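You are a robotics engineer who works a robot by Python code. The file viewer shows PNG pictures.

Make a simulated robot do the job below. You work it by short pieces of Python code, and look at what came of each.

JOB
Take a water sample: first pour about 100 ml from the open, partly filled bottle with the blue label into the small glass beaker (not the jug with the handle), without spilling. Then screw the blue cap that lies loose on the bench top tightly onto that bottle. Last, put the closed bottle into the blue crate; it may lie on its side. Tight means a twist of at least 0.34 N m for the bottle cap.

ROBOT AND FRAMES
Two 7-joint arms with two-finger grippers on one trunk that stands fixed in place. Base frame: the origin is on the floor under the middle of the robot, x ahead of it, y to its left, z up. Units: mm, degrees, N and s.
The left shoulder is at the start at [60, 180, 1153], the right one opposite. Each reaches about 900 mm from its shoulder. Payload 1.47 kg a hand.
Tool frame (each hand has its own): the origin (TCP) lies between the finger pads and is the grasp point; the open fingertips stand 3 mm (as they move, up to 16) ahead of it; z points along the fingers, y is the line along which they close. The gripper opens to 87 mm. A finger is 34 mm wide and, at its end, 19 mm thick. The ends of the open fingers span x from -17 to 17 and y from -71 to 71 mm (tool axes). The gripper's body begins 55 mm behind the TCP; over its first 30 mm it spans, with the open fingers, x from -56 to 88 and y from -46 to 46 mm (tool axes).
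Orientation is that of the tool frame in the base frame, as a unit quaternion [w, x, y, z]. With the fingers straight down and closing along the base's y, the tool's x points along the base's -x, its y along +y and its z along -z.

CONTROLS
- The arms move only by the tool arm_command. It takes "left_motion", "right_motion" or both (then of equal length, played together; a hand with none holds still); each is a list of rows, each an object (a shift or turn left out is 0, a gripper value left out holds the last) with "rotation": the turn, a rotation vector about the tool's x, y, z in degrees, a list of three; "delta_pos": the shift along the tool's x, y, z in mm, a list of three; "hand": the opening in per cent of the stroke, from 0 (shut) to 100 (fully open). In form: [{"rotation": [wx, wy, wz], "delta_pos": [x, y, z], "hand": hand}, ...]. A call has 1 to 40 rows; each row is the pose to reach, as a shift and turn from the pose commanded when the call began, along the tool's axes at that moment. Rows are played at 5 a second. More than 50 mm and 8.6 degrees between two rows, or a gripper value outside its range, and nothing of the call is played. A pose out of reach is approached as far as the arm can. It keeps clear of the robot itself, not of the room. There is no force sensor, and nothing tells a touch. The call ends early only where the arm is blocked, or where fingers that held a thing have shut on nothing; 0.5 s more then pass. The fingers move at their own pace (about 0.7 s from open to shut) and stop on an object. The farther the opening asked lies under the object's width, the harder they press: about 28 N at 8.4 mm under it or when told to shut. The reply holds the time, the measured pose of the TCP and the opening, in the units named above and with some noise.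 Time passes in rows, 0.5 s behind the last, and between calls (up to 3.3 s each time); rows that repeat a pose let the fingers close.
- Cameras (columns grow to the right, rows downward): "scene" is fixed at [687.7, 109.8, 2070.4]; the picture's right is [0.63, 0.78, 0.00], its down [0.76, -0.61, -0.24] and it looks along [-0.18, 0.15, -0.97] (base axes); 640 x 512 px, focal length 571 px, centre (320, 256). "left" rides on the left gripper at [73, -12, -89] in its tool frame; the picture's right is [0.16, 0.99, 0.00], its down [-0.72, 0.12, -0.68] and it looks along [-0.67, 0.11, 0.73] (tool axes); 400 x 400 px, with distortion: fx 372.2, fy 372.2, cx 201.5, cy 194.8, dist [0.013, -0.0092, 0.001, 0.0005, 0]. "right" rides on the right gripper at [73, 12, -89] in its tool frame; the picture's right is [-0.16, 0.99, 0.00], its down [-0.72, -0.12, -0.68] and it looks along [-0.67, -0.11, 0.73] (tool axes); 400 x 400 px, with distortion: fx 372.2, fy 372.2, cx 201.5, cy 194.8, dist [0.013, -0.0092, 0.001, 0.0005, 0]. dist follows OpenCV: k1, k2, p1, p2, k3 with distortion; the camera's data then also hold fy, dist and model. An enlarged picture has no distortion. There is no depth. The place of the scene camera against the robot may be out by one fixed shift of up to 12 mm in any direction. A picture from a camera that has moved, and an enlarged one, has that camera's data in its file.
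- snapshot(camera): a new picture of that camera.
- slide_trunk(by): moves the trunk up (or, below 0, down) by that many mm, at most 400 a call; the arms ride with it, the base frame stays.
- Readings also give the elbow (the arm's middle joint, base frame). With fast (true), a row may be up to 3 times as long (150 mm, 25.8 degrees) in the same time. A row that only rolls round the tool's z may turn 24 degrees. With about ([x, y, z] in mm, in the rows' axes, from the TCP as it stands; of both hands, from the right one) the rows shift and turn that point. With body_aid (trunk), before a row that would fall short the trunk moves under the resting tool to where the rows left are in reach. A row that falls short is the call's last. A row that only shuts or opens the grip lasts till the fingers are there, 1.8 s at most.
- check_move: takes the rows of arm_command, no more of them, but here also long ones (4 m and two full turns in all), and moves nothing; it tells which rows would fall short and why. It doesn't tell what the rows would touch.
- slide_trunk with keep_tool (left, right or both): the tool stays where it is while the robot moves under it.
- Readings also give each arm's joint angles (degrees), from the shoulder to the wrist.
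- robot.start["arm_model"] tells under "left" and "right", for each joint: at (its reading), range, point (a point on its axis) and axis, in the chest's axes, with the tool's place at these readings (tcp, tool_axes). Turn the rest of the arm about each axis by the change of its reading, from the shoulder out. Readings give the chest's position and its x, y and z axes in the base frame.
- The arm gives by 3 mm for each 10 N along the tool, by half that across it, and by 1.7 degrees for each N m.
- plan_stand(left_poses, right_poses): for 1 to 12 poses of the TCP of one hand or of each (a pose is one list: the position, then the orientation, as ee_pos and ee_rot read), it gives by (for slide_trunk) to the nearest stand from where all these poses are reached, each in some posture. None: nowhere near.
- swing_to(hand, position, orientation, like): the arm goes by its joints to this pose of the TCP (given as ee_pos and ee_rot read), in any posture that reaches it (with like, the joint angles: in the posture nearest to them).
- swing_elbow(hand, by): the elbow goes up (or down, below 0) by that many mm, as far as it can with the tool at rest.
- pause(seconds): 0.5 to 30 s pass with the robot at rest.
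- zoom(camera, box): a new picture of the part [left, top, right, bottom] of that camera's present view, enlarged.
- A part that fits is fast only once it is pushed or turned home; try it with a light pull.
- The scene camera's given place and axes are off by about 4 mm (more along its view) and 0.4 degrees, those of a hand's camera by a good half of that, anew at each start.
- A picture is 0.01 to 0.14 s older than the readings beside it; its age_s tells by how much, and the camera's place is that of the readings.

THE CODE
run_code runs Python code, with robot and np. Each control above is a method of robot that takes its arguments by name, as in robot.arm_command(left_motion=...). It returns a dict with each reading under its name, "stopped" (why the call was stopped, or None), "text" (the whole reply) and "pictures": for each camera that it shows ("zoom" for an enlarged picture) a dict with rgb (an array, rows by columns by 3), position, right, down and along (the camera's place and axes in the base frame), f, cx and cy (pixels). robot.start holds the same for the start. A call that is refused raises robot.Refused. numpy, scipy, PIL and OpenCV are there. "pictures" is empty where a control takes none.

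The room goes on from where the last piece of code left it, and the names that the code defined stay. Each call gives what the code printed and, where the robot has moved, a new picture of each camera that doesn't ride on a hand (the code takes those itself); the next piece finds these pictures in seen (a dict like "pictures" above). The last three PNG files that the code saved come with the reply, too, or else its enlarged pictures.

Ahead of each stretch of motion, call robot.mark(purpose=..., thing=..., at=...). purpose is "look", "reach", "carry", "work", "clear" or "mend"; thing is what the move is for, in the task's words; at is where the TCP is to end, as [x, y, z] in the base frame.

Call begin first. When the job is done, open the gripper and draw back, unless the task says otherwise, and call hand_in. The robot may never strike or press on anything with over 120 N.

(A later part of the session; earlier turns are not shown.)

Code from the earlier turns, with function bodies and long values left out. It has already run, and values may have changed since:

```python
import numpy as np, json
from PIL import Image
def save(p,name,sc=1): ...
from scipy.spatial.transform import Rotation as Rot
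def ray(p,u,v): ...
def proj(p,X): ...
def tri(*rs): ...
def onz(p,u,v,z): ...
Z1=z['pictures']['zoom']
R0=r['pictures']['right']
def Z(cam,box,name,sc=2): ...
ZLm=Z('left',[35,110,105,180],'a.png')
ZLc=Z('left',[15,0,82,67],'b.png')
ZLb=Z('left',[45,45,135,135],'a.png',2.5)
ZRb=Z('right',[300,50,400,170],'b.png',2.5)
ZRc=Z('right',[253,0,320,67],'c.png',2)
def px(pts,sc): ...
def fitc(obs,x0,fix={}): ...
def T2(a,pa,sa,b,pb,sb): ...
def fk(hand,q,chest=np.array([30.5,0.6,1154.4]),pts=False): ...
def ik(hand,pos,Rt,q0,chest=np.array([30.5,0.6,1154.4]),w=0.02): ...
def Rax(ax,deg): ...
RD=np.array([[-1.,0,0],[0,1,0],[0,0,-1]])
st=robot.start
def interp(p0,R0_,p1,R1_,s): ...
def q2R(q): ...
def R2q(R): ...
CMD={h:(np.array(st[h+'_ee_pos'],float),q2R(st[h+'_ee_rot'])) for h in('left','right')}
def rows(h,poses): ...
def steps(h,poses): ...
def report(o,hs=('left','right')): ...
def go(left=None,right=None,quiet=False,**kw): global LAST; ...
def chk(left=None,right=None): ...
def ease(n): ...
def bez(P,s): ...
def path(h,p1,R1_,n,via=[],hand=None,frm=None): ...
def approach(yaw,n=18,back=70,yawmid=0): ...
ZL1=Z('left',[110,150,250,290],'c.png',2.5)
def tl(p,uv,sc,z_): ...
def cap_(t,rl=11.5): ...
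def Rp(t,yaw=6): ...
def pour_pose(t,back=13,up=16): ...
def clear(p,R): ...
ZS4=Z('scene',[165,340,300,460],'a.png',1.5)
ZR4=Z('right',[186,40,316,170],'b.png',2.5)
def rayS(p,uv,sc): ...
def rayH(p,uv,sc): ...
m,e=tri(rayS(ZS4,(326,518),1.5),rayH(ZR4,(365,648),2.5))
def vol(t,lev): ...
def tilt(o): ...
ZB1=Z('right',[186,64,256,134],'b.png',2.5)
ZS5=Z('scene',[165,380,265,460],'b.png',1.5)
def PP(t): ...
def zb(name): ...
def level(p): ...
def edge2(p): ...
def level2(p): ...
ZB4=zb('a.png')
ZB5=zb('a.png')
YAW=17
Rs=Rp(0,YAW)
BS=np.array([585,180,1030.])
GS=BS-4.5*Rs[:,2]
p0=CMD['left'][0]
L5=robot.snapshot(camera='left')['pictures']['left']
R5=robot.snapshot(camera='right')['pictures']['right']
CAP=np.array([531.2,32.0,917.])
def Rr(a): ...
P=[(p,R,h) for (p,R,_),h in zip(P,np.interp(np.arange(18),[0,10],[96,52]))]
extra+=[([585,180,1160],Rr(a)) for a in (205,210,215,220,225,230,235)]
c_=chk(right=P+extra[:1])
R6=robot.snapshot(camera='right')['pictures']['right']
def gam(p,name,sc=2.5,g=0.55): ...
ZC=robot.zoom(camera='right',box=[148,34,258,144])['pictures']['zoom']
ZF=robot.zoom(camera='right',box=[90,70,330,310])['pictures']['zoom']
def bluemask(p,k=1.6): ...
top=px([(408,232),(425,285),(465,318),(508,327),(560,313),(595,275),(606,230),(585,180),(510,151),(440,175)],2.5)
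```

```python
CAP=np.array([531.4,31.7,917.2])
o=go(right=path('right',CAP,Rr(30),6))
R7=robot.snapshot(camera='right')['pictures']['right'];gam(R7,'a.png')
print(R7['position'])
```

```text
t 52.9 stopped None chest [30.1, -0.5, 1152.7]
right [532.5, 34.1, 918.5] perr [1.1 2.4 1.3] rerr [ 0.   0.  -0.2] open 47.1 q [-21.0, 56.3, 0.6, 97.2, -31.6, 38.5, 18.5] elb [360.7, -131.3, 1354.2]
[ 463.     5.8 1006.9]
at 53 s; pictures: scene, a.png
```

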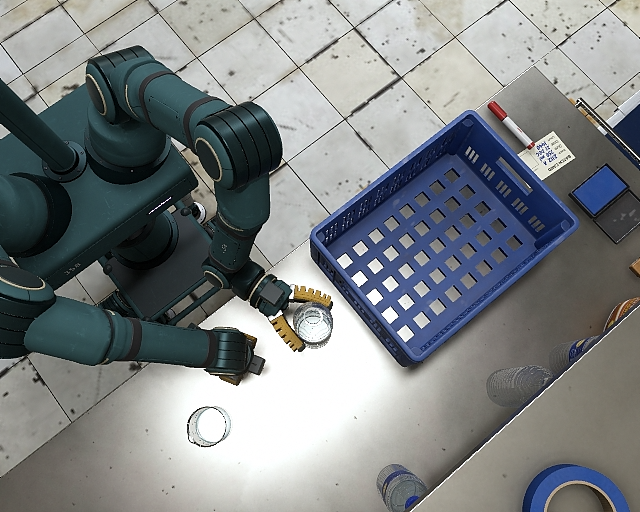

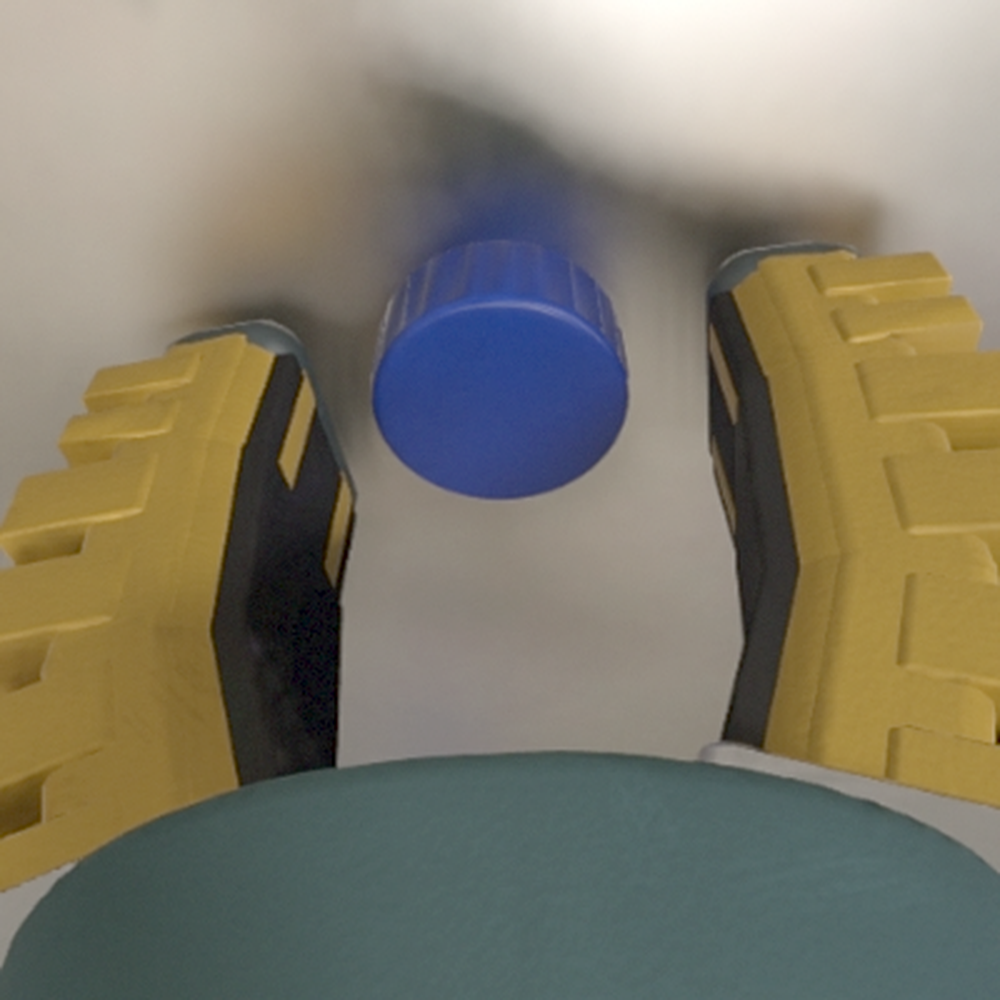

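```python
R7b=robot.snapshot(camera='right')['pictures']['right'];print(R7b['position'])
top7=px([(373,400),(392,452),(440,487),(500,499),(565,483),(610,445),(628,392),(605,335),(500,298),(410,330)],2.5)
bot7=px([(392,297),(440,254),(500,240),(560,254),(600,287)],2.5)
print(fitc([(R7,top7)],[531,32,912,16],{'r':16.}),fitc([(R7,top7),(R6,top)],[531,32,912,16]))
c,_=fitc([(R7,top7)],[531,32,912,16],{'r':16.})
print(fitc([(R7,bot7)],[531,32,900,16],{'x':c[0],'y':c[1],'r':16.2}))
```

```text
[ 463.     5.8 1006.9]
(array([531.2,  31.2, 913.8,  16. ]), 0.24) (array([529.6,  30.6, 916. ,  15.6]), 0.22)
(array([531.2,  31.2, 901. ,  16.2]), 0.09)
at 53 s; pictures: none, as the robot has not moved
```

```python
C2=CAP+[-1.2,-2.5,-1.0]
o=go(right=[(C2,Rr(30),48),(C2,Rr(30),42),(C2,Rr(30),35),(C2,Rr(30),20)])
R8=robot.snapshot(camera='right')['pictures']['right'];gam(R8,'a.png')
```

```text
t 55.1 stopped None chest [30.0, -0.5, 1152.7]
right [530.8, 31.5, 919.1] perr [0.6 2.3 2.9] rerr [ 0.   0.  -0.2] open 24.0 q [-20.9, 55.9, 0.5, 97.7, -31.7, 38.3, 18.4] elb [361.0, -128.1, 1354.9]
at 55 s; pictures: scene, a.png
```

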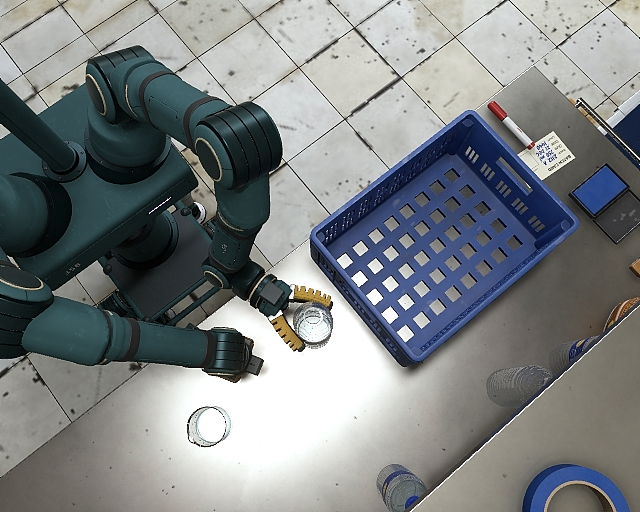

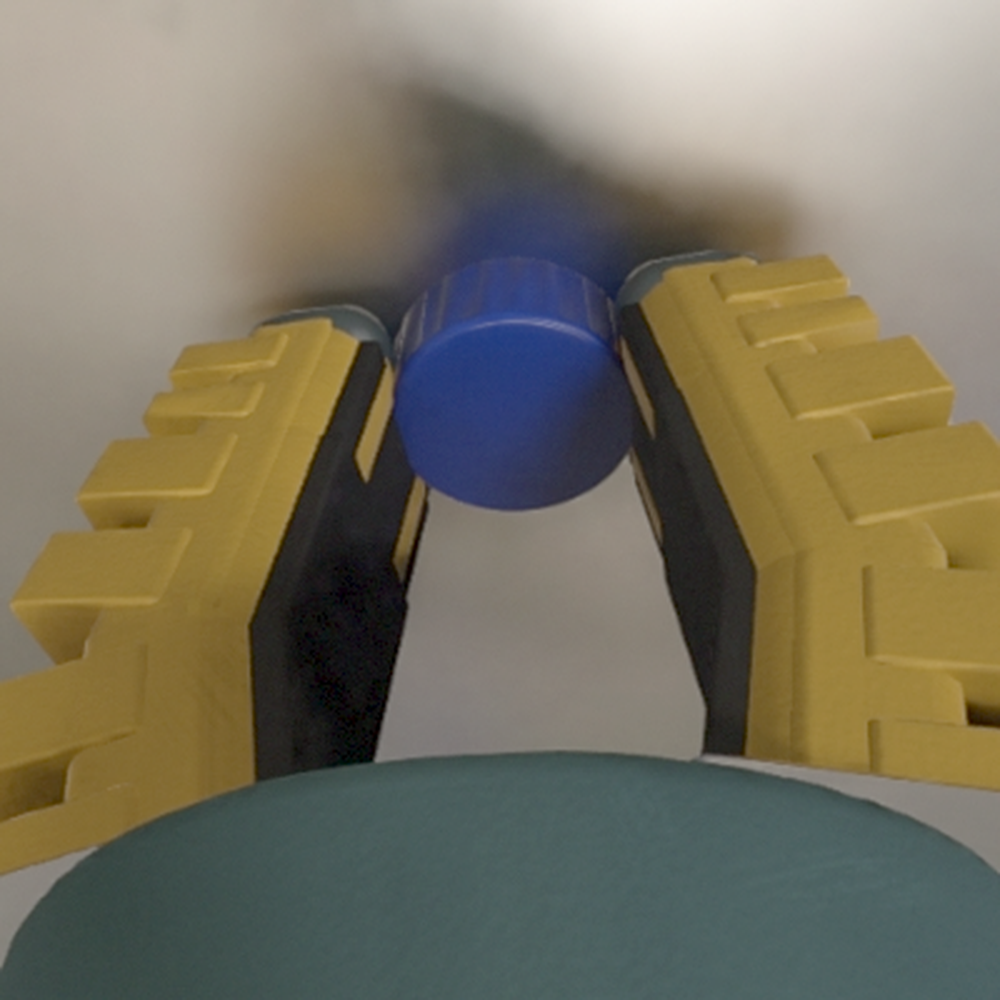

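```python
pr=np.array(o['right_ee_pos']);Rr_=q2R(o['right_ee_rot'])
top8=px([(393,412),(410,462),(455,500),(515,511),(575,496),(620,455),(637,405),(612,350),(515,315),(425,347)],2.5)
c,e=fitc([(R8,top8)],[531,32,912,16],{'r':16.});print(c,e,Rr_.T@(c[:3]-pr))
c,e=fitc([(R8,top8)],[531,32,912,16],{'z':913.8});print(c,e,Rr_.T@(c[:3]-pr))
for A in (100,130,160,180,195,210):
    ex=[(C2+[0,0,80],Rr(40)),([535,40,1120],Rr(30+(A-30)*.4)),([555,100,1210],Rr(30+(A-30)*.8)),([585,180,1200],Rr(A)),([585,180,1185],Rr(A)),([585,180,1172],Rr(A)),([585,180,1160],Rr(A))]
    ex+=[([585,180,1160],Rr(a)) for a in range(A-20,-141,-20)]
    print(A,len(ex));chk(right=ex)
    q=o['right_joint angles']
    for p in ex[:7]: q,e=ik('right',np.array(p[0]),p[1],q)
    print(q.round(),e.round(1),fk('right',q,pts=True)[2][3].round())
```

```text
[531.9  31.5 910.8  16. ] 0.29 [-0.95457659 -0.54661096  8.3       ]
[529.7  30.6 913.8  15.5] 0.28 [ 1.40180373 -0.23440625  5.3       ]
100 19
every row is in reach
[-29.  62.  20.  50. -33.  85. -51.] 0.0 [ 348.  -61. 1348.]
130 20
every row is in reach
[-28.  62.  25.  50. -37.  87. -80.] 0.0 [ 353.  -66. 1343.]
160 22
every row is in reach
[ -26.   63.   30.   50.  -41.   88. -108.] 0.0 [ 358.  -70. 1337.]
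180 23
every row is in reach
[ -25.   64.   33.   50.  -43.   89. -127.] 0.0 [ 361.  -73. 1334.]
195 23
every row is in reach
[ -24.   64.   35.   50.  -45.   89. -142.] 0.0 [ 363.  -74. 1331.]
210 24
every row is in reach
[ -23.   65.   37.   50.  -47.   90. -156.] 0.0 [ 366.  -76. 1328.]
at 55 s; pictures: scene
```

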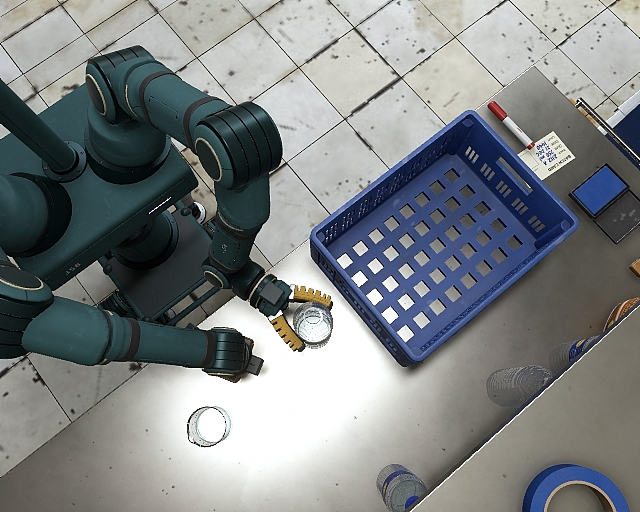

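```python
A0=205
M=np.array([584.5,179.5,1154.5])
T1=np.array([M[0],M[1],1198.])
P=path('right',T1,Rr(A0),28,via=[[530,29,1080],[535,35,1230],[575,150,1225]],hand=5)
print(steps('right',P));print([p[0].round().tolist() for p in P[::3]])
c_=chk(right=P);assert 'every row' in c_['text']
robot.mark(purpose='carry',thing='blue cap onto the bottle',at=[M[0],M[1],1166])
o=go(right=P);report(o,['left']);print(o['text'])
R9=robot.snapshot(camera='right')['pictures']['right'];gam(R9,'a.png',g=0.7)
ZM=robot.zoom(camera='right',box=[140,40,270,170])['pictures']['zoom'];gam(ZM,'b.png',g=0.8)
ZC2=robot.zoom(camera='right',box=[140,90,270,220])['pictures']['zoom'];gam(ZC2,'c.png')
```

```text
(np.float64(22.7), np.float64(8.4))
[[530.0, 29.0, 925.0], [530.0, 30.0, 969.0], [532.0, 33.0, 1031.0], [536.0, 42.0, 1098.0], [543.0, 62.0, 1155.0], [554.0, 91.0, 1192.0], [566.0, 125.0, 1209.0], [576.0, 153.0, 1209.0], [582.0, 172.0, 1203.0], [584.0, 180.0, 1198.0]]
every row is in reach
t 61.2 stopped None chest [30.1, -0.5, 1152.8]
right [584.3, 179.9, 1199.0] perr [-0.2  0.4  1. ] rerr [ 0.22  0.05 -0.18] open 18.8 q [-25.4, 65.3, 40.0, 42.8, -48.5, 96.2, -152.7] elb [358.3, -65.0, 1328.9]
t 61.2 stopped None chest [30.1, -0.5, 1152.8]
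left [580.1, 178.3, 1030.0] perr [-0.6 -0.4  0.2] rerr [-0.04  0.24  0.07] open 64.5 q [-4.2, 50.7, -2.3, 130.6, -161.0, 96.2, 162.8] elb [363.5, 228.7, 1349.6]
t: 61.2
left_ee_pos: [580.1, 178.3, 1030.0]
left_ee_rot: [0.698, -0.105, 0.701, 0.105]
left_opening: 64.5
left_joint angles: [-4.2, 50.7, -2.3, 130.6, -161.0, 96.2, 162.8]
left_elbow: [363.5, 228.7, 1349.6]
right_ee_pos: [584.3, 179.9, 1199.0]
right_ee_rot: [-0.002, 0.977, 0.215, 0.0]
right_opening: 18.8
right_joint angles: [-25.4, 65.3, 40.0, 42.8, -48.5, 96.2, -152.7]
right_elbow: [358.3, -65.0, 1328.9]
right joints allow a turn about the tool's z of: [340.0, -20.0]
trunk travel left (down, up): [-153.0, 77.0]
chest position: [30.1, -0.5, 1152.8]
chest axes: [[1.0, 0.0, 0.0], [0.0, 1.0, 0.0], [0.0, 0.0, 1.0]]
at 61 s; pictures: scene, a.png, b.png, c.png
```

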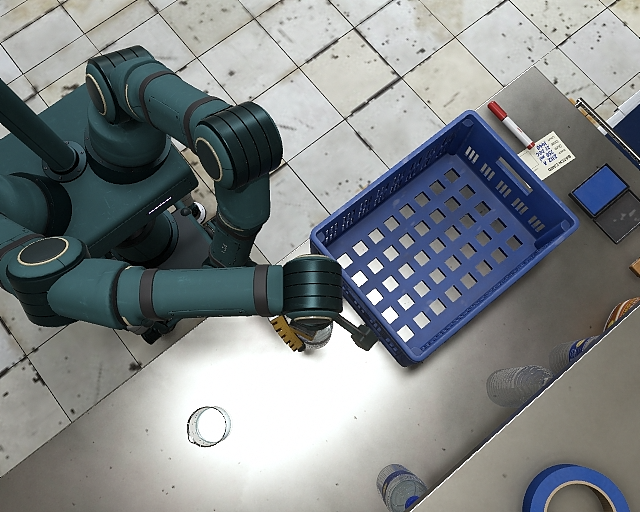

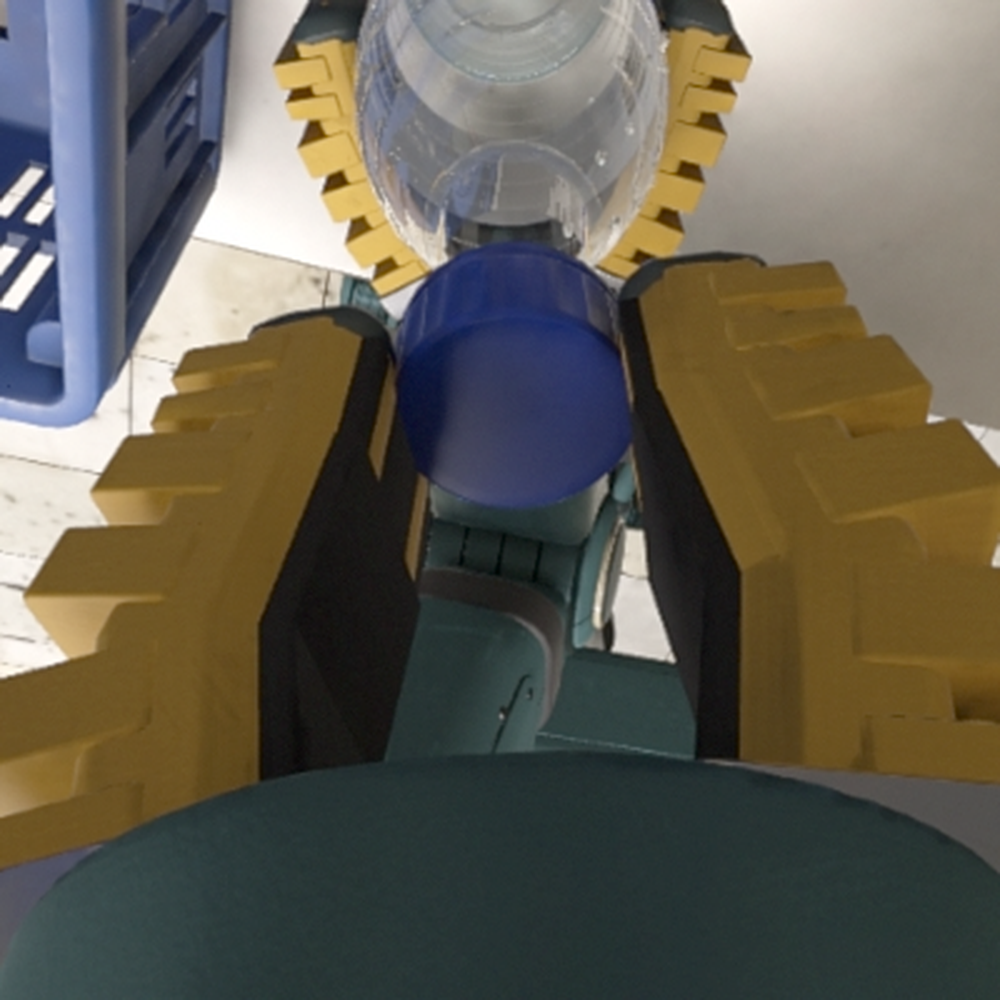

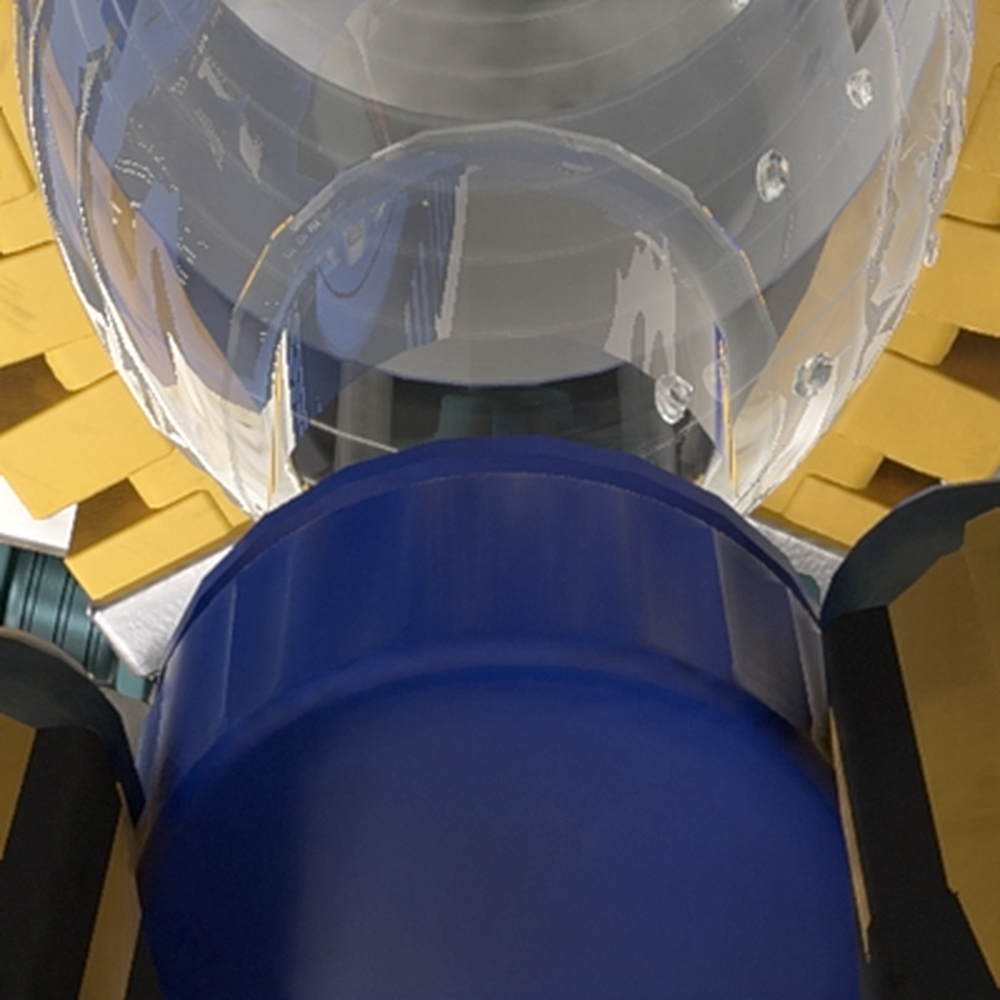

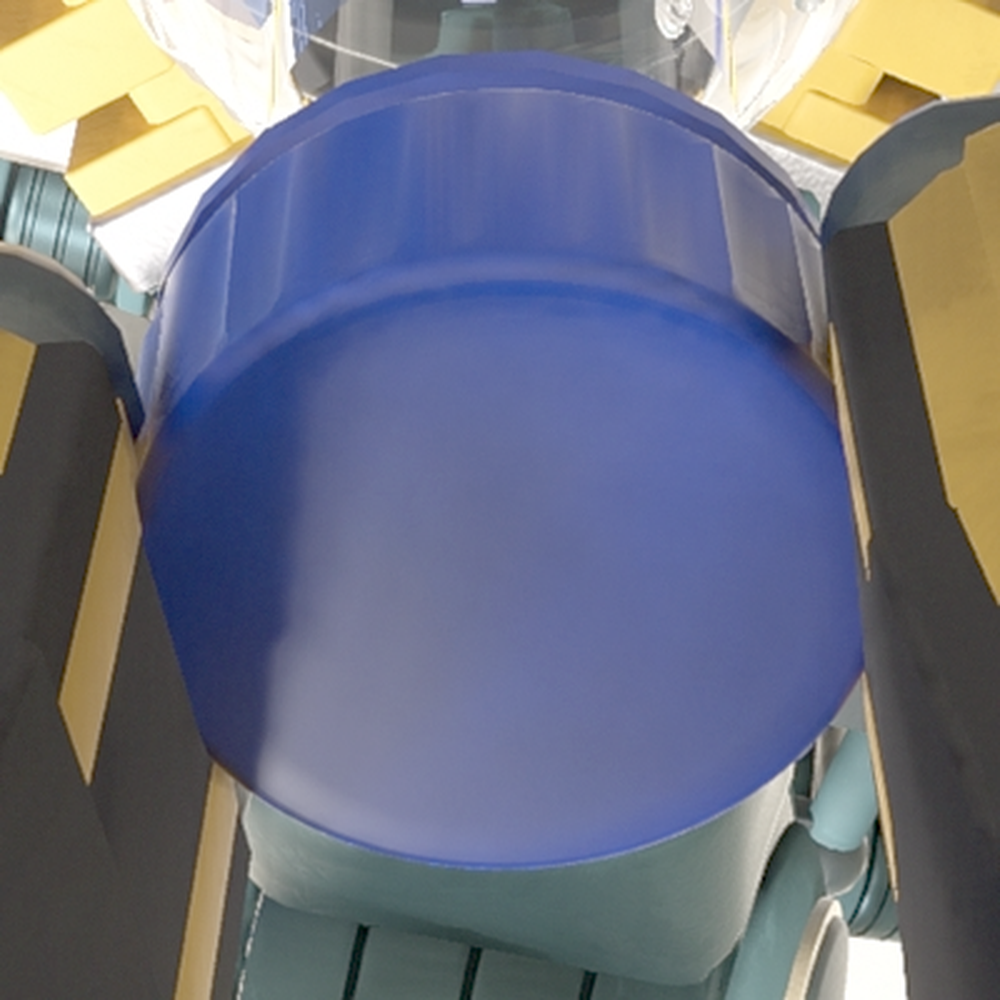

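```python
pr=np.array(o['right_ee_pos']);Rr_=q2R(o['right_ee_rot'])
fl=px([(229,345),(250,270),(293,212),(360,162),(435,130),(520,122),(610,143),(690,190),(745,255),(775,330)],2.5)
mo=px([(385,365),(440,341),(500,333),(560,341),(620,364)],2.5)
for z_ in (1136,1137.4,1139): print('flange',fitc([(ZM,fl)],[585,180,1137,16],{'z':z_}))
print('flange r',fitc([(ZM,fl)],[585,180,1137,16],{'r':16.2}))
print('mouth',fitc([(ZM,mo)],[585,180,1154.5,12.9],{'z':1154.5,'r':12.9}))
print('neck sides',onz(ZM,*px([(268,500)],2.5)[0],1154.5),onz(ZM,*px([(738,490)],2.5)[0],1154.5))
kn=px([(172,268),(235,195),(300,143),(400,101),(500,87),(610,100),(712,141),(788,200)],2.5)
bd=px([(200,198),(250,140),(320,96),(400,65),(520,50),(600,62),(680,91),(750,137)],2.5)
tp=px([(212,757),(300,820),(400,857),(510,870),(620,856),(720,818),(800,757),(855,685)],2.5)
def tp_(p):
    q=dict(p);q['position']=Rr_.T@(p['position']-pr)
    for k in('right','down','along'): q[k]=Rr_.T@p[k]
    return q
ZT=tp_(ZC2)
for r_ in (15.9,16.2,16.5):
    print(r_,'knurl',fitc([(ZT,kn)],[0,0,18,16],{'r':r_}),'band',fitc([(ZT,bd)],[0,0,20,16],{'r':r_}),'top',fitc([(ZT,tp)],[0,0,6,16],{'r':r_}))
# same features while it lay flat on the bench
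kn0=px([(172,335),(246,208),(310,158),(410,118),(490,106),(610,127),(692,166),(763,228)],2.5)
tp0=px([(139,560),(165,680),(240,785),(350,854),(490,881),(640,853),(760,765),(835,650),(856,545)],2.5)
for r_ in (15.9,16.2,16.5): print(r_,fitc([(ZC,kn0)],[531,32,901,16],{'r':r_}),fitc([(ZC,tp0)],[531,32,913,16],{'r':r_}))
```

```text
flange (array([ 581.7,  176.8, 1136. ,   15.7]), 0.06)
flange (array([ 582.4,  177. , 1137.4,   15.6]), 0.06)
flange (array([ 583.2,  177.3, 1139. ,   15.4]), 0.06)
flange r (array([ 579.5,  176.2, 1131.6,   16.2]), 0.06)
mouth (array([ 581.5,  176.9, 1154.5,   12.9]), 0.11)
neck sides [ 582.01113616  189.51548023 1154.5       ] [ 589.09505233  166.49008657 1154.5       ]
15.9 knurl (array([ 0.8,  2.3, 17. , 15.9]), 0.07) band (array([-0.2,  2.1, 22.1, 15.9]), 0.04) top (array([-2.9,  1.9,  8.4, 15.9]), 0.04)
16.2 knurl (array([-0.6,  2.2, 19. , 16.2]), 0.07) band (array([-1.6,  1.9, 24.1, 16.2]), 0.04) top (array([-4.4,  1.7, 10.2, 16.2]), 0.04)
16.5 knurl (array([-1.9,  2. , 20.9, 16.5]), 0.07) band (array([-3. ,  1.7, 26.2, 16.5]), 0.04) top (array([-5.8,  1.5, 12. , 16.5]), 0.04)
15.9 (array([530.1,  30.8, 902.5,  15.9]), 0.05) (array([530.5,  30.9, 914.5,  15.9]), 0.11)
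16.2 (array([531.4,  31.3, 899.7,  16.2]), 0.05) (array([531.8,  31.4, 911.9,  16.2]), 0.12)
16.5 (array([532.7,  31.8, 896.9,  16.5]), 0.05) (array([533.1,  31.9, 909.3,  16.5]), 0.12)
at 61 s; pictures: none, as the robot has not moved
```

```python
ZM2=robot.zoom(camera='right',box=[140,40,270,170])['pictures']['zoom'];gam(ZM2,'b.png',g=0.9)
for p_ in (R9,ZM,ZC2,ZM2): 
    t_=tp_(p_);print(p_['position'],t_['position'].round(1),t_['along'].round(4),t_['right'].round(4),p_['age_s'])
pr0,R00=np.array(st['right_ee_pos']),q2R(st['right_ee_rot'])
CAMR={'position':R00.T@(R0['position']-pr0),**{k:R00.T@R0[k] for k in('right','down','along')}};print(CAMR)
def toolpose(p,C=CAMR):
    A=np.stack([p[k] for k in('right','down','along')],1);Bm=np.stack([C[k] for k in('right','down','along')],1)
    R=Rot.from_matrix(A@Bm.T).as_matrix();return p['position']-R@C['position'],R
for p_ in (R6,ZC,R7,R8,R9,ZM,ZC2,ZM2): 
    a_,b_=toolpose(p_);print(a_.round(1),np.degrees(b_[:2,2]).round(2))
ZS9=Z('scene',[262,285,368,370],'a.png',1.5)
```

```text
[ 656.2  199.  1286.3] [ 73.4  12.5 -87.3] [-0.672  -0.1073  0.7326] [-0.1592  0.9873 -0.0015] 0.094
[ 656.2  199.  1286.3] [ 73.4  12.5 -87.3] [-0.672  -0.1073  0.7326] [-0.1592  0.9873 -0.0015] 0.094
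[ 656.2  199.  1286.3] [ 73.4  12.5 -87.3] [-0.672  -0.1073  0.7326] [-0.1592  0.9873 -0.0015] 0.094
[ 656.2  199.  1286.3] [ 73.4  12.5 -87.3] [-0.672  -0.1073  0.7326] [-0.1592  0.9873 -0.0015] 0.094
{'position': array([ 72.77883084,  10.56915766, -88.22116916]), 'right': array([-0.15817508,  0.98738265, -0.00247508]), 'down': array([-0.72476719, -0.11780773, -0.67886719]), 'along': array([-0.67058853, -0.10567318,  0.73421147])}
[530.2  31.3 963.8] [ 0.23 -0.03]
[530.2  31.3 963.8] [ 0.23 -0.03]
[531.8  32.9 919. ] [0.25 0.  ]
[529.7  30.2 917.6] [ 0.09 -0.07]
[ 585.4  178.5 1198.2] [-0.19  0.24]
[ 585.4  178.5 1198.2] [-0.19  0.24]
[ 585.4  178.5 1198.2] [-0.19  0.24]
[ 585.4  178.5 1198.2] [-0.19  0.24]
at 61 s; pictures: b.png, a.png
```

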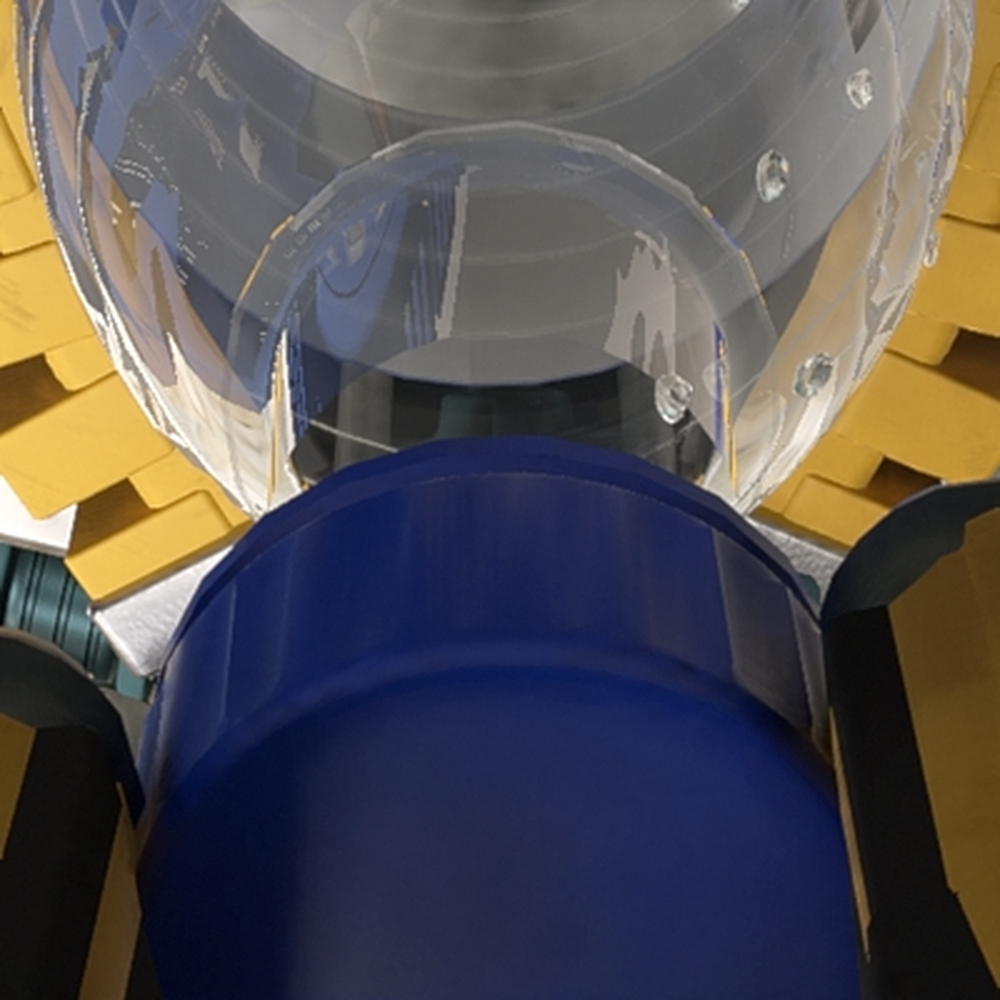

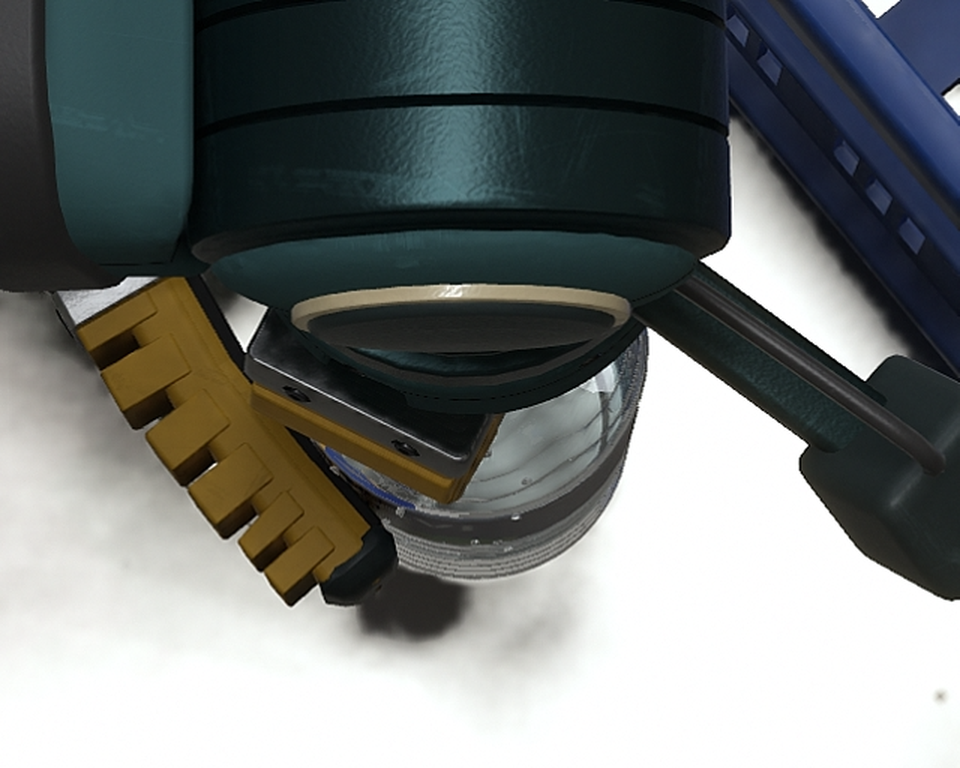

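```python
def width(p,a,b,sc,X):
    (o1,d1),(o2,d2)=rayH(p,a,sc),rayH(p,b,sc);return round(float(np.linalg.norm(np.array(X)-o1)*np.sin(np.arccos(d1@d2)/2)),2)
print('flange',width(ZB1,(739,628),(811,944),2.5,[598,-52,1027]),width(ZS5,(404,283),(528,411),1.5,[600,-58,1027]),width(ZB4,(746,632),(826,946),2.5,[598,-52,1028]),width(ZL1,(264,570),(627,600),2.5,[620.3,120.5,1137]),width(ZLm,(220,465),(519,535),2,[620.3,120.5,1137]))
print('neck',width(ZS5,(347,368),(445,469),1.5,[602,-75,1027]),width(ZS4,(293,485),(358,552),1.5,[600,-69,1036]),width(ZL1,(297,705),(548,735),2.5,[620.3,120.5,1153]),width(ZLm,(205,555),(441,632),2,[620.3,120.5,1154]))
f_,e=tri(rayS(ZS4,(372,473),1.5),rayH(ZR4,(455,618),2.5));print('flange in pour',f_,np.linalg.norm(f_-m))
ZN=robot.zoom(camera='right',box=[166,48,246,128])['pictures']['zoom'];gam(ZN,'a.png',g=1.2)
ZN2=robot.zoom(camera='right',box=[105,0,305,200])['pictures']['zoom'];gam(ZN2,'b.png',g=1.)
print('label top far arc',fitc([(ZM,px([(175,235),(250,305),(350,362),(420,380),(500,386),(600,372),(700,328),(790,258)],2.5))],[585,180,1063.5,36.2],{'r':36.2,'z':1063.5}))
print('label bot far arc',fitc([(ZM,px([(250,27),(330,80),(420,112),(500,120),(600,105),(680,66),(740,15)],2.5))],[585,180,1010,36.2],{'r':36.2,'z':1010}))
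```

```text
flange 15.8 16.29 15.79 16.29 15.89
neck 12.83 12.67 11.81 12.48
flange in pour [ 597.06886341  -46.73879986 1032.86838156] 16.903051907760936
label top far arc (array([ 581.9,  177. , 1063.5,   36.2]), 0.71)
label bot far arc (array([ 582.1,  177.4, 1010. ,   36.2]), 0.36)
at 61 s; pictures: a.png, b.png
```

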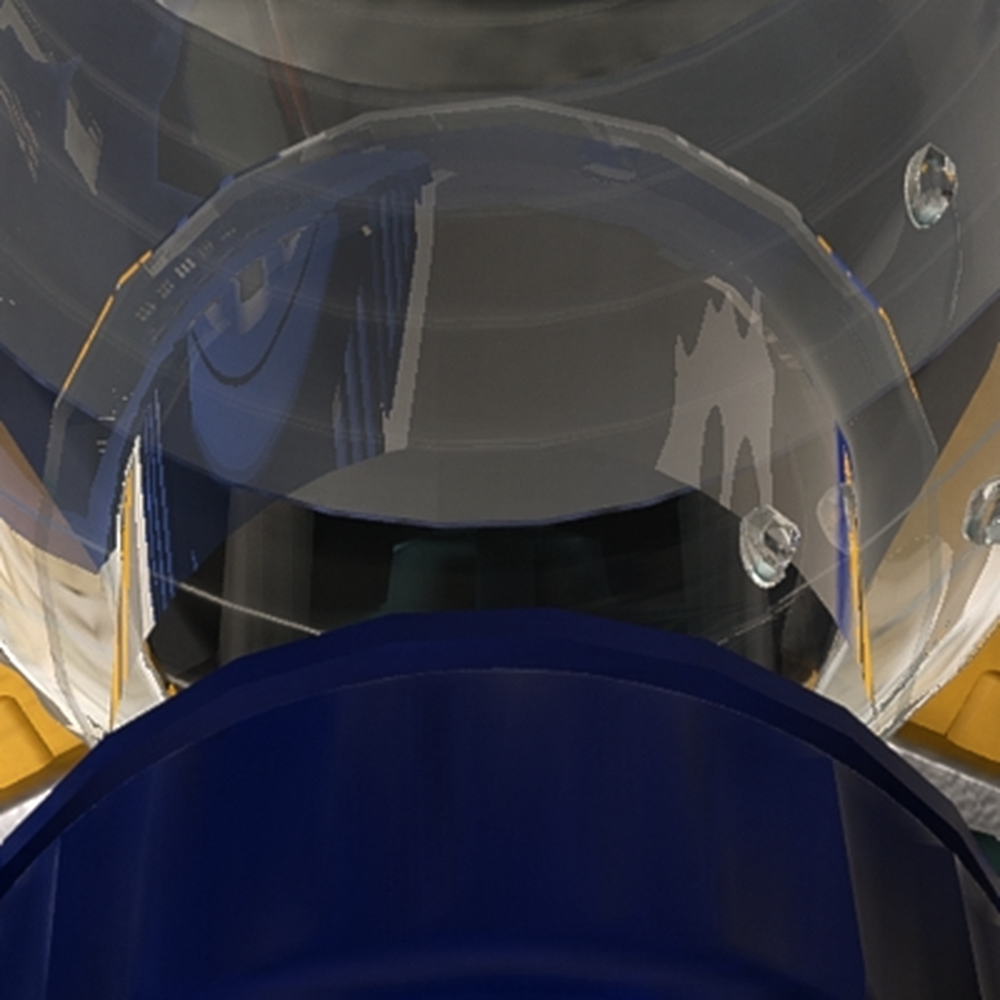

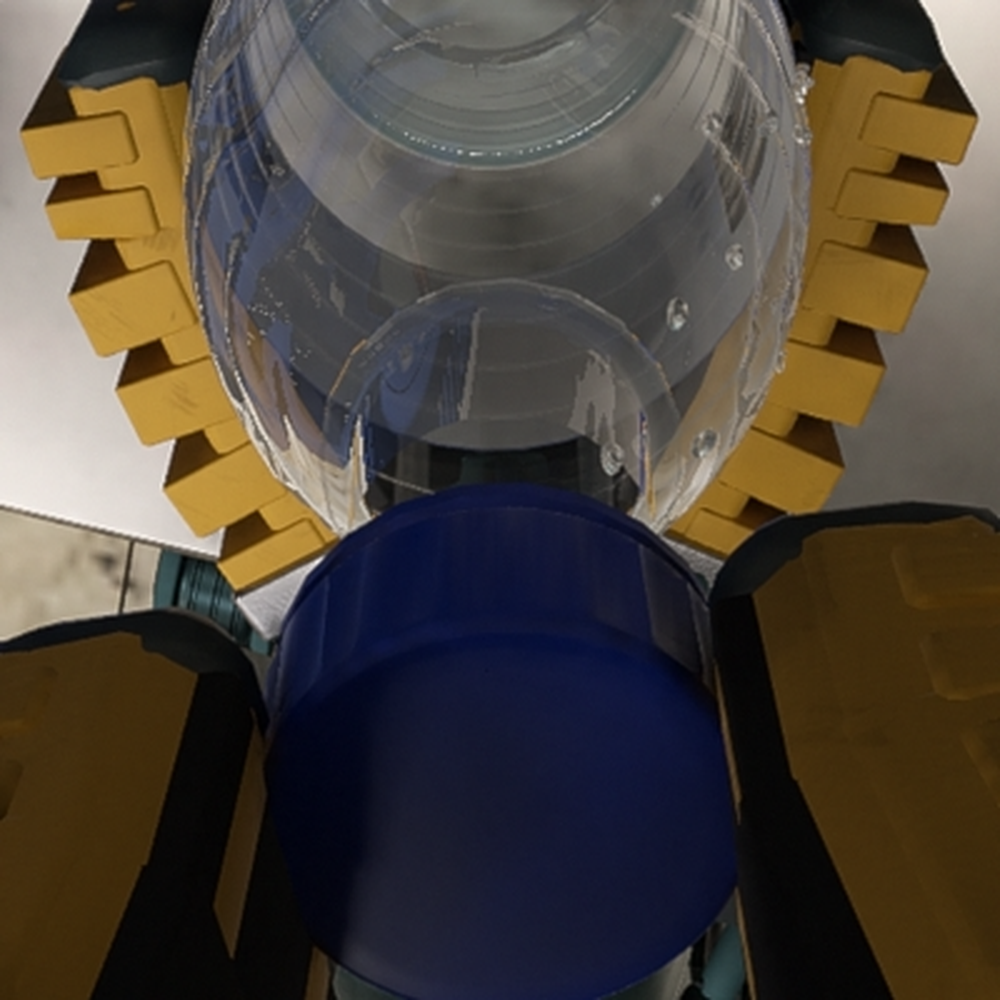

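```python
XY=np.array([581.4,178.7])
o=go(right=path('right',np.r_[XY,1177.],Rr(A0),5,via=[np.r_[XY,1190.]]))
ZN3=robot.zoom(camera='right',box=[140,60,270,190])['pictures']['zoom'];gam(ZN3,'a.png',g=0.9)
print(toolpose(ZN3)[0])
```

```text
t 62.4 stopped None chest [30.2, -0.5, 1152.8]
right [581.7, 177.4, 1177.7] perr [ 0.3 -1.3  0.7] rerr [ 0.11  0.02 -0.4 ] open 18.8 q [-23.3, 64.4, 39.9, 48.7, -48.2, 92.6, -150.5] elb [363.3, -76.3, 1329.4]
[ 582.68828449  177.25121032 1177.41866195]
at 62 s; pictures: scene, a.png
```

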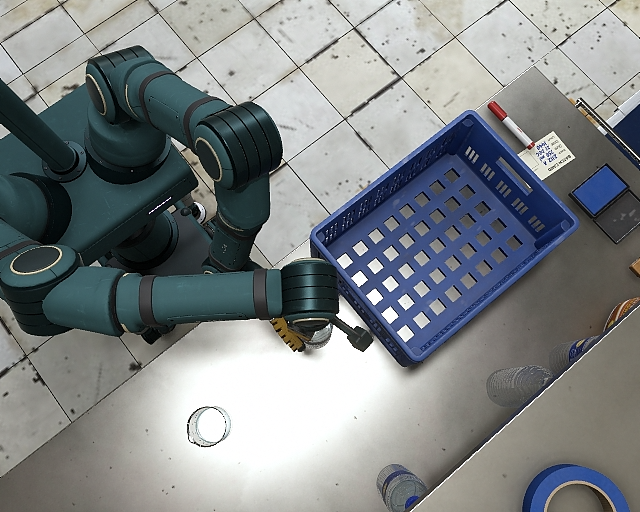

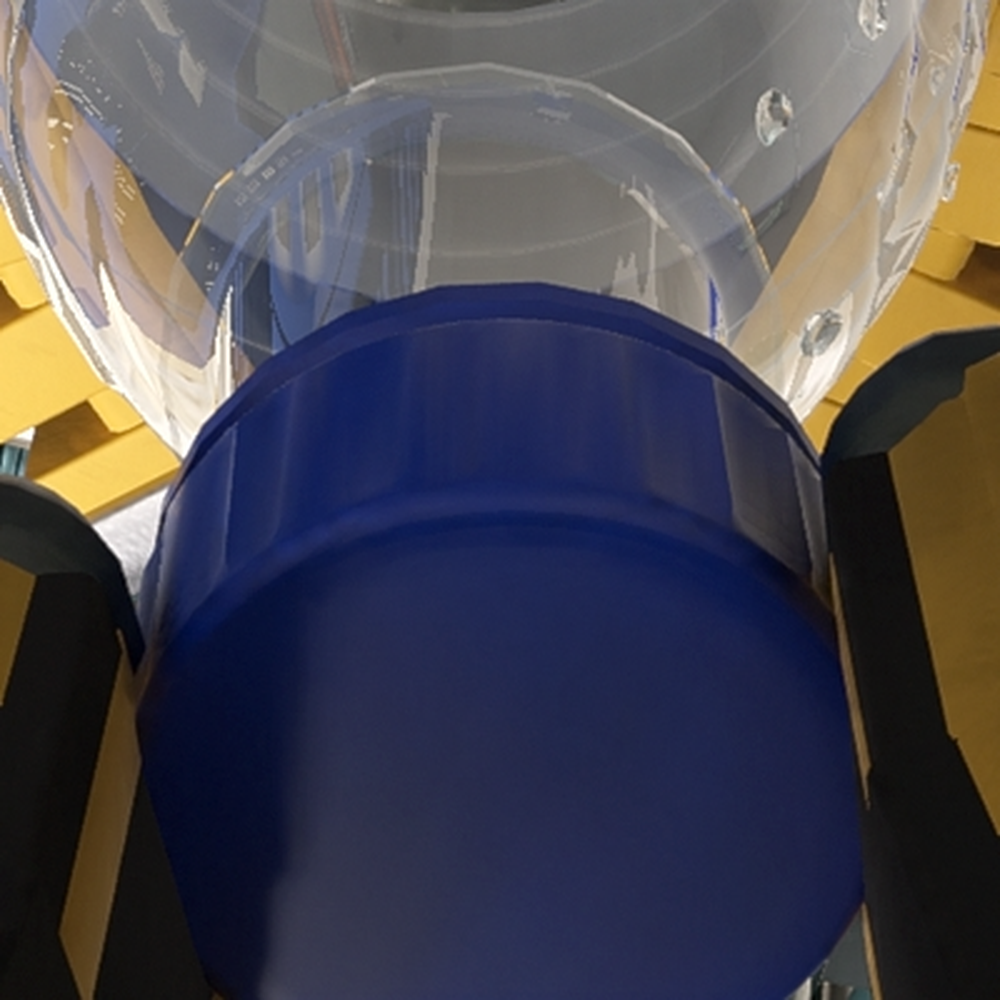

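```python
def tf(p):
    q=dict(p);q['position']=np.array([73.6,10.6,-87.8])
    for k in('right','down','along'): q[k]=CAMR[k]
    return q
fl3=px([(170,300),(195,222),(232,170),(300,116),(385,76),(485,63),(590,85),(682,140),(745,210),(780,295)],2.5)
print('cap',fitc([(tf(ZC2),kn)],[0,0,18,16],{'r':16.15}))
for r_ in (15.6,15.8,16.0):
    print(r_,fitc([(tf(ZM),fl)],[0,0,60,16],{'r':r_}),fitc([(tf(ZN3),fl3)],[0,0,40,16],{'r':r_}))
```

```text
cap (array([ 0.1,  0.5, 18.2, 16.2]), 0.07)
15.6 (array([-2.5,  0.4, 61.3, 15.6]), 0.06) (array([ 1.1, -0.7, 42. , 15.6]), 0.07)
15.8 (array([-3.5,  0.2, 63.2, 15.8]), 0.06) (array([ 0.2, -0.8, 43.6, 15.8]), 0.07)
16.0 (array([-4.4,  0.1, 65.1, 16. ]), 0.06) (array([-0.8, -1. , 45.3, 16. ]), 0.07)
at 62 s; pictures: none, as the robot has not moved
```

```python
XY=XY+[-0.2,1.0]
o=go(right=[(np.r_[XY,z_],Rr(A0)) for z_ in (1175.5,1173,1170,1167.5,1165.5)]);report(o,['left'])
ZN4=robot.zoom(camera='right',box=[140,60,270,190])['pictures']['zoom'];gam(ZN4,'a.png',g=0.9)
print(toolpose(ZN4)[0])
```

```text
t 63.6 stopped None chest [30.0, -0.5, 1152.8]
right [581.7, 179.2, 1167.1] perr [ 0.5 -0.5  1.6] rerr [ 0.11  0.02 -0.29] open 18.8 q [-22.9, 64.7, 39.6, 50.1, -48.4, 91.2, -150.0] elb [368.4, -78.6, 1327.3]
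t 63.6 stopped None chest [30.0, -0.5, 1152.8]
left [579.9, 178.5, 1029.9] perr [-0.8 -0.2  0.1] rerr [-0.01  0.08  0.07] open 64.5 q [-4.1, 50.7, -2.3, 130.6, -161.1, 96.2, 162.9] elb [364.2, 230.1, 1350.2]
[ 581.12312394  178.82599662 1168.33945606]
at 64 s; pictures: scene, a.png
```

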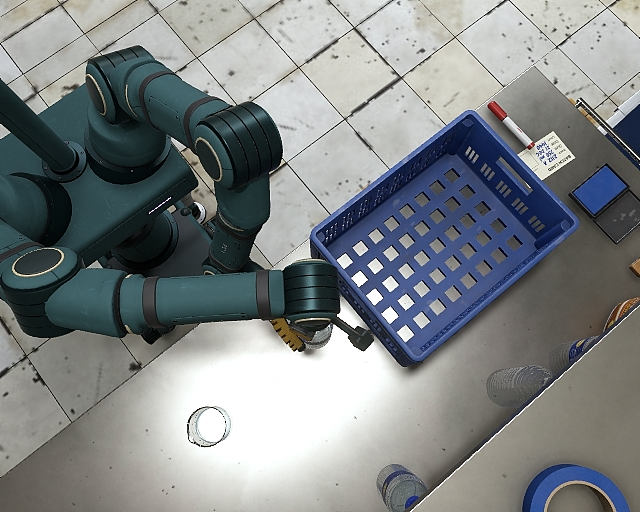

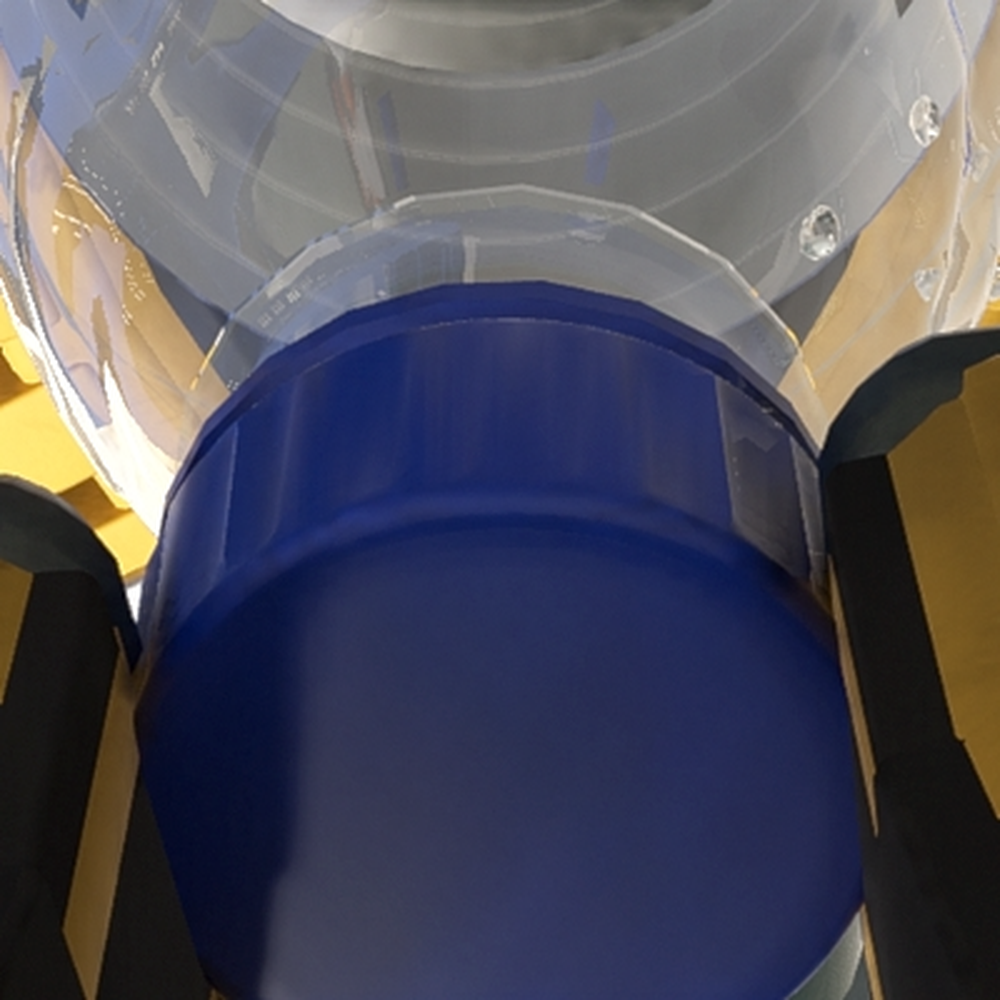

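```python
fl4=px([(192,385),(240,305),(320,240),(412,197),(521,184),(633,207),(728,264),(795,343)],2.5)
print(fitc([(tf(ZN4),fl4)],[0,0,33,16],{'r':15.8}),fitc([(tf(ZN4),fl4)],[0,0,33,16],{'r':15.8,'x':0.2}))
o=go(right=[(np.r_[XY,z_],Rr(A0)) for z_ in (1163.8,1162.3)]);report(o,['left'])
ZN5=robot.zoom(camera='right',box=[140,60,270,190])['pictures']['zoom'];gam(ZN5,'a.png',g=0.9)
print(toolpose(ZN5)[0])
```

```text
(array([-1. ,  0.4, 33.2, 15.8]), 0.08) (array([ 0.2,  0.6, 30.5, 15.8]), 0.12)
t 64.1 stopped None chest [29.0, -0.3, 1154.6]
right [580.8, 179.4, 1167.8] perr [-0.4 -0.3  5.5] rerr [ 0.11  0.02 -0.29] open 19.3 q [-22.8, 64.6, 39.6, 50.4, -48.4, 90.9, -149.8] elb [365.9, -80.7, 1327.7]
t 64.1 stopped None chest [29.0, -0.3, 1154.6]
left [578.4, 178.9, 1028.5] perr [-2.3  0.2 -1.3] rerr [ 0.   -0.   -0.07] open 64.5 q [-4.1, 50.9, -2.4, 130.5, -161.1, 96.4, 162.9] elb [364.2, 230.1, 1350.2]
[ 582.31281988  178.0167175  1166.59666793]
at 64 s; pictures: scene, a.png
```

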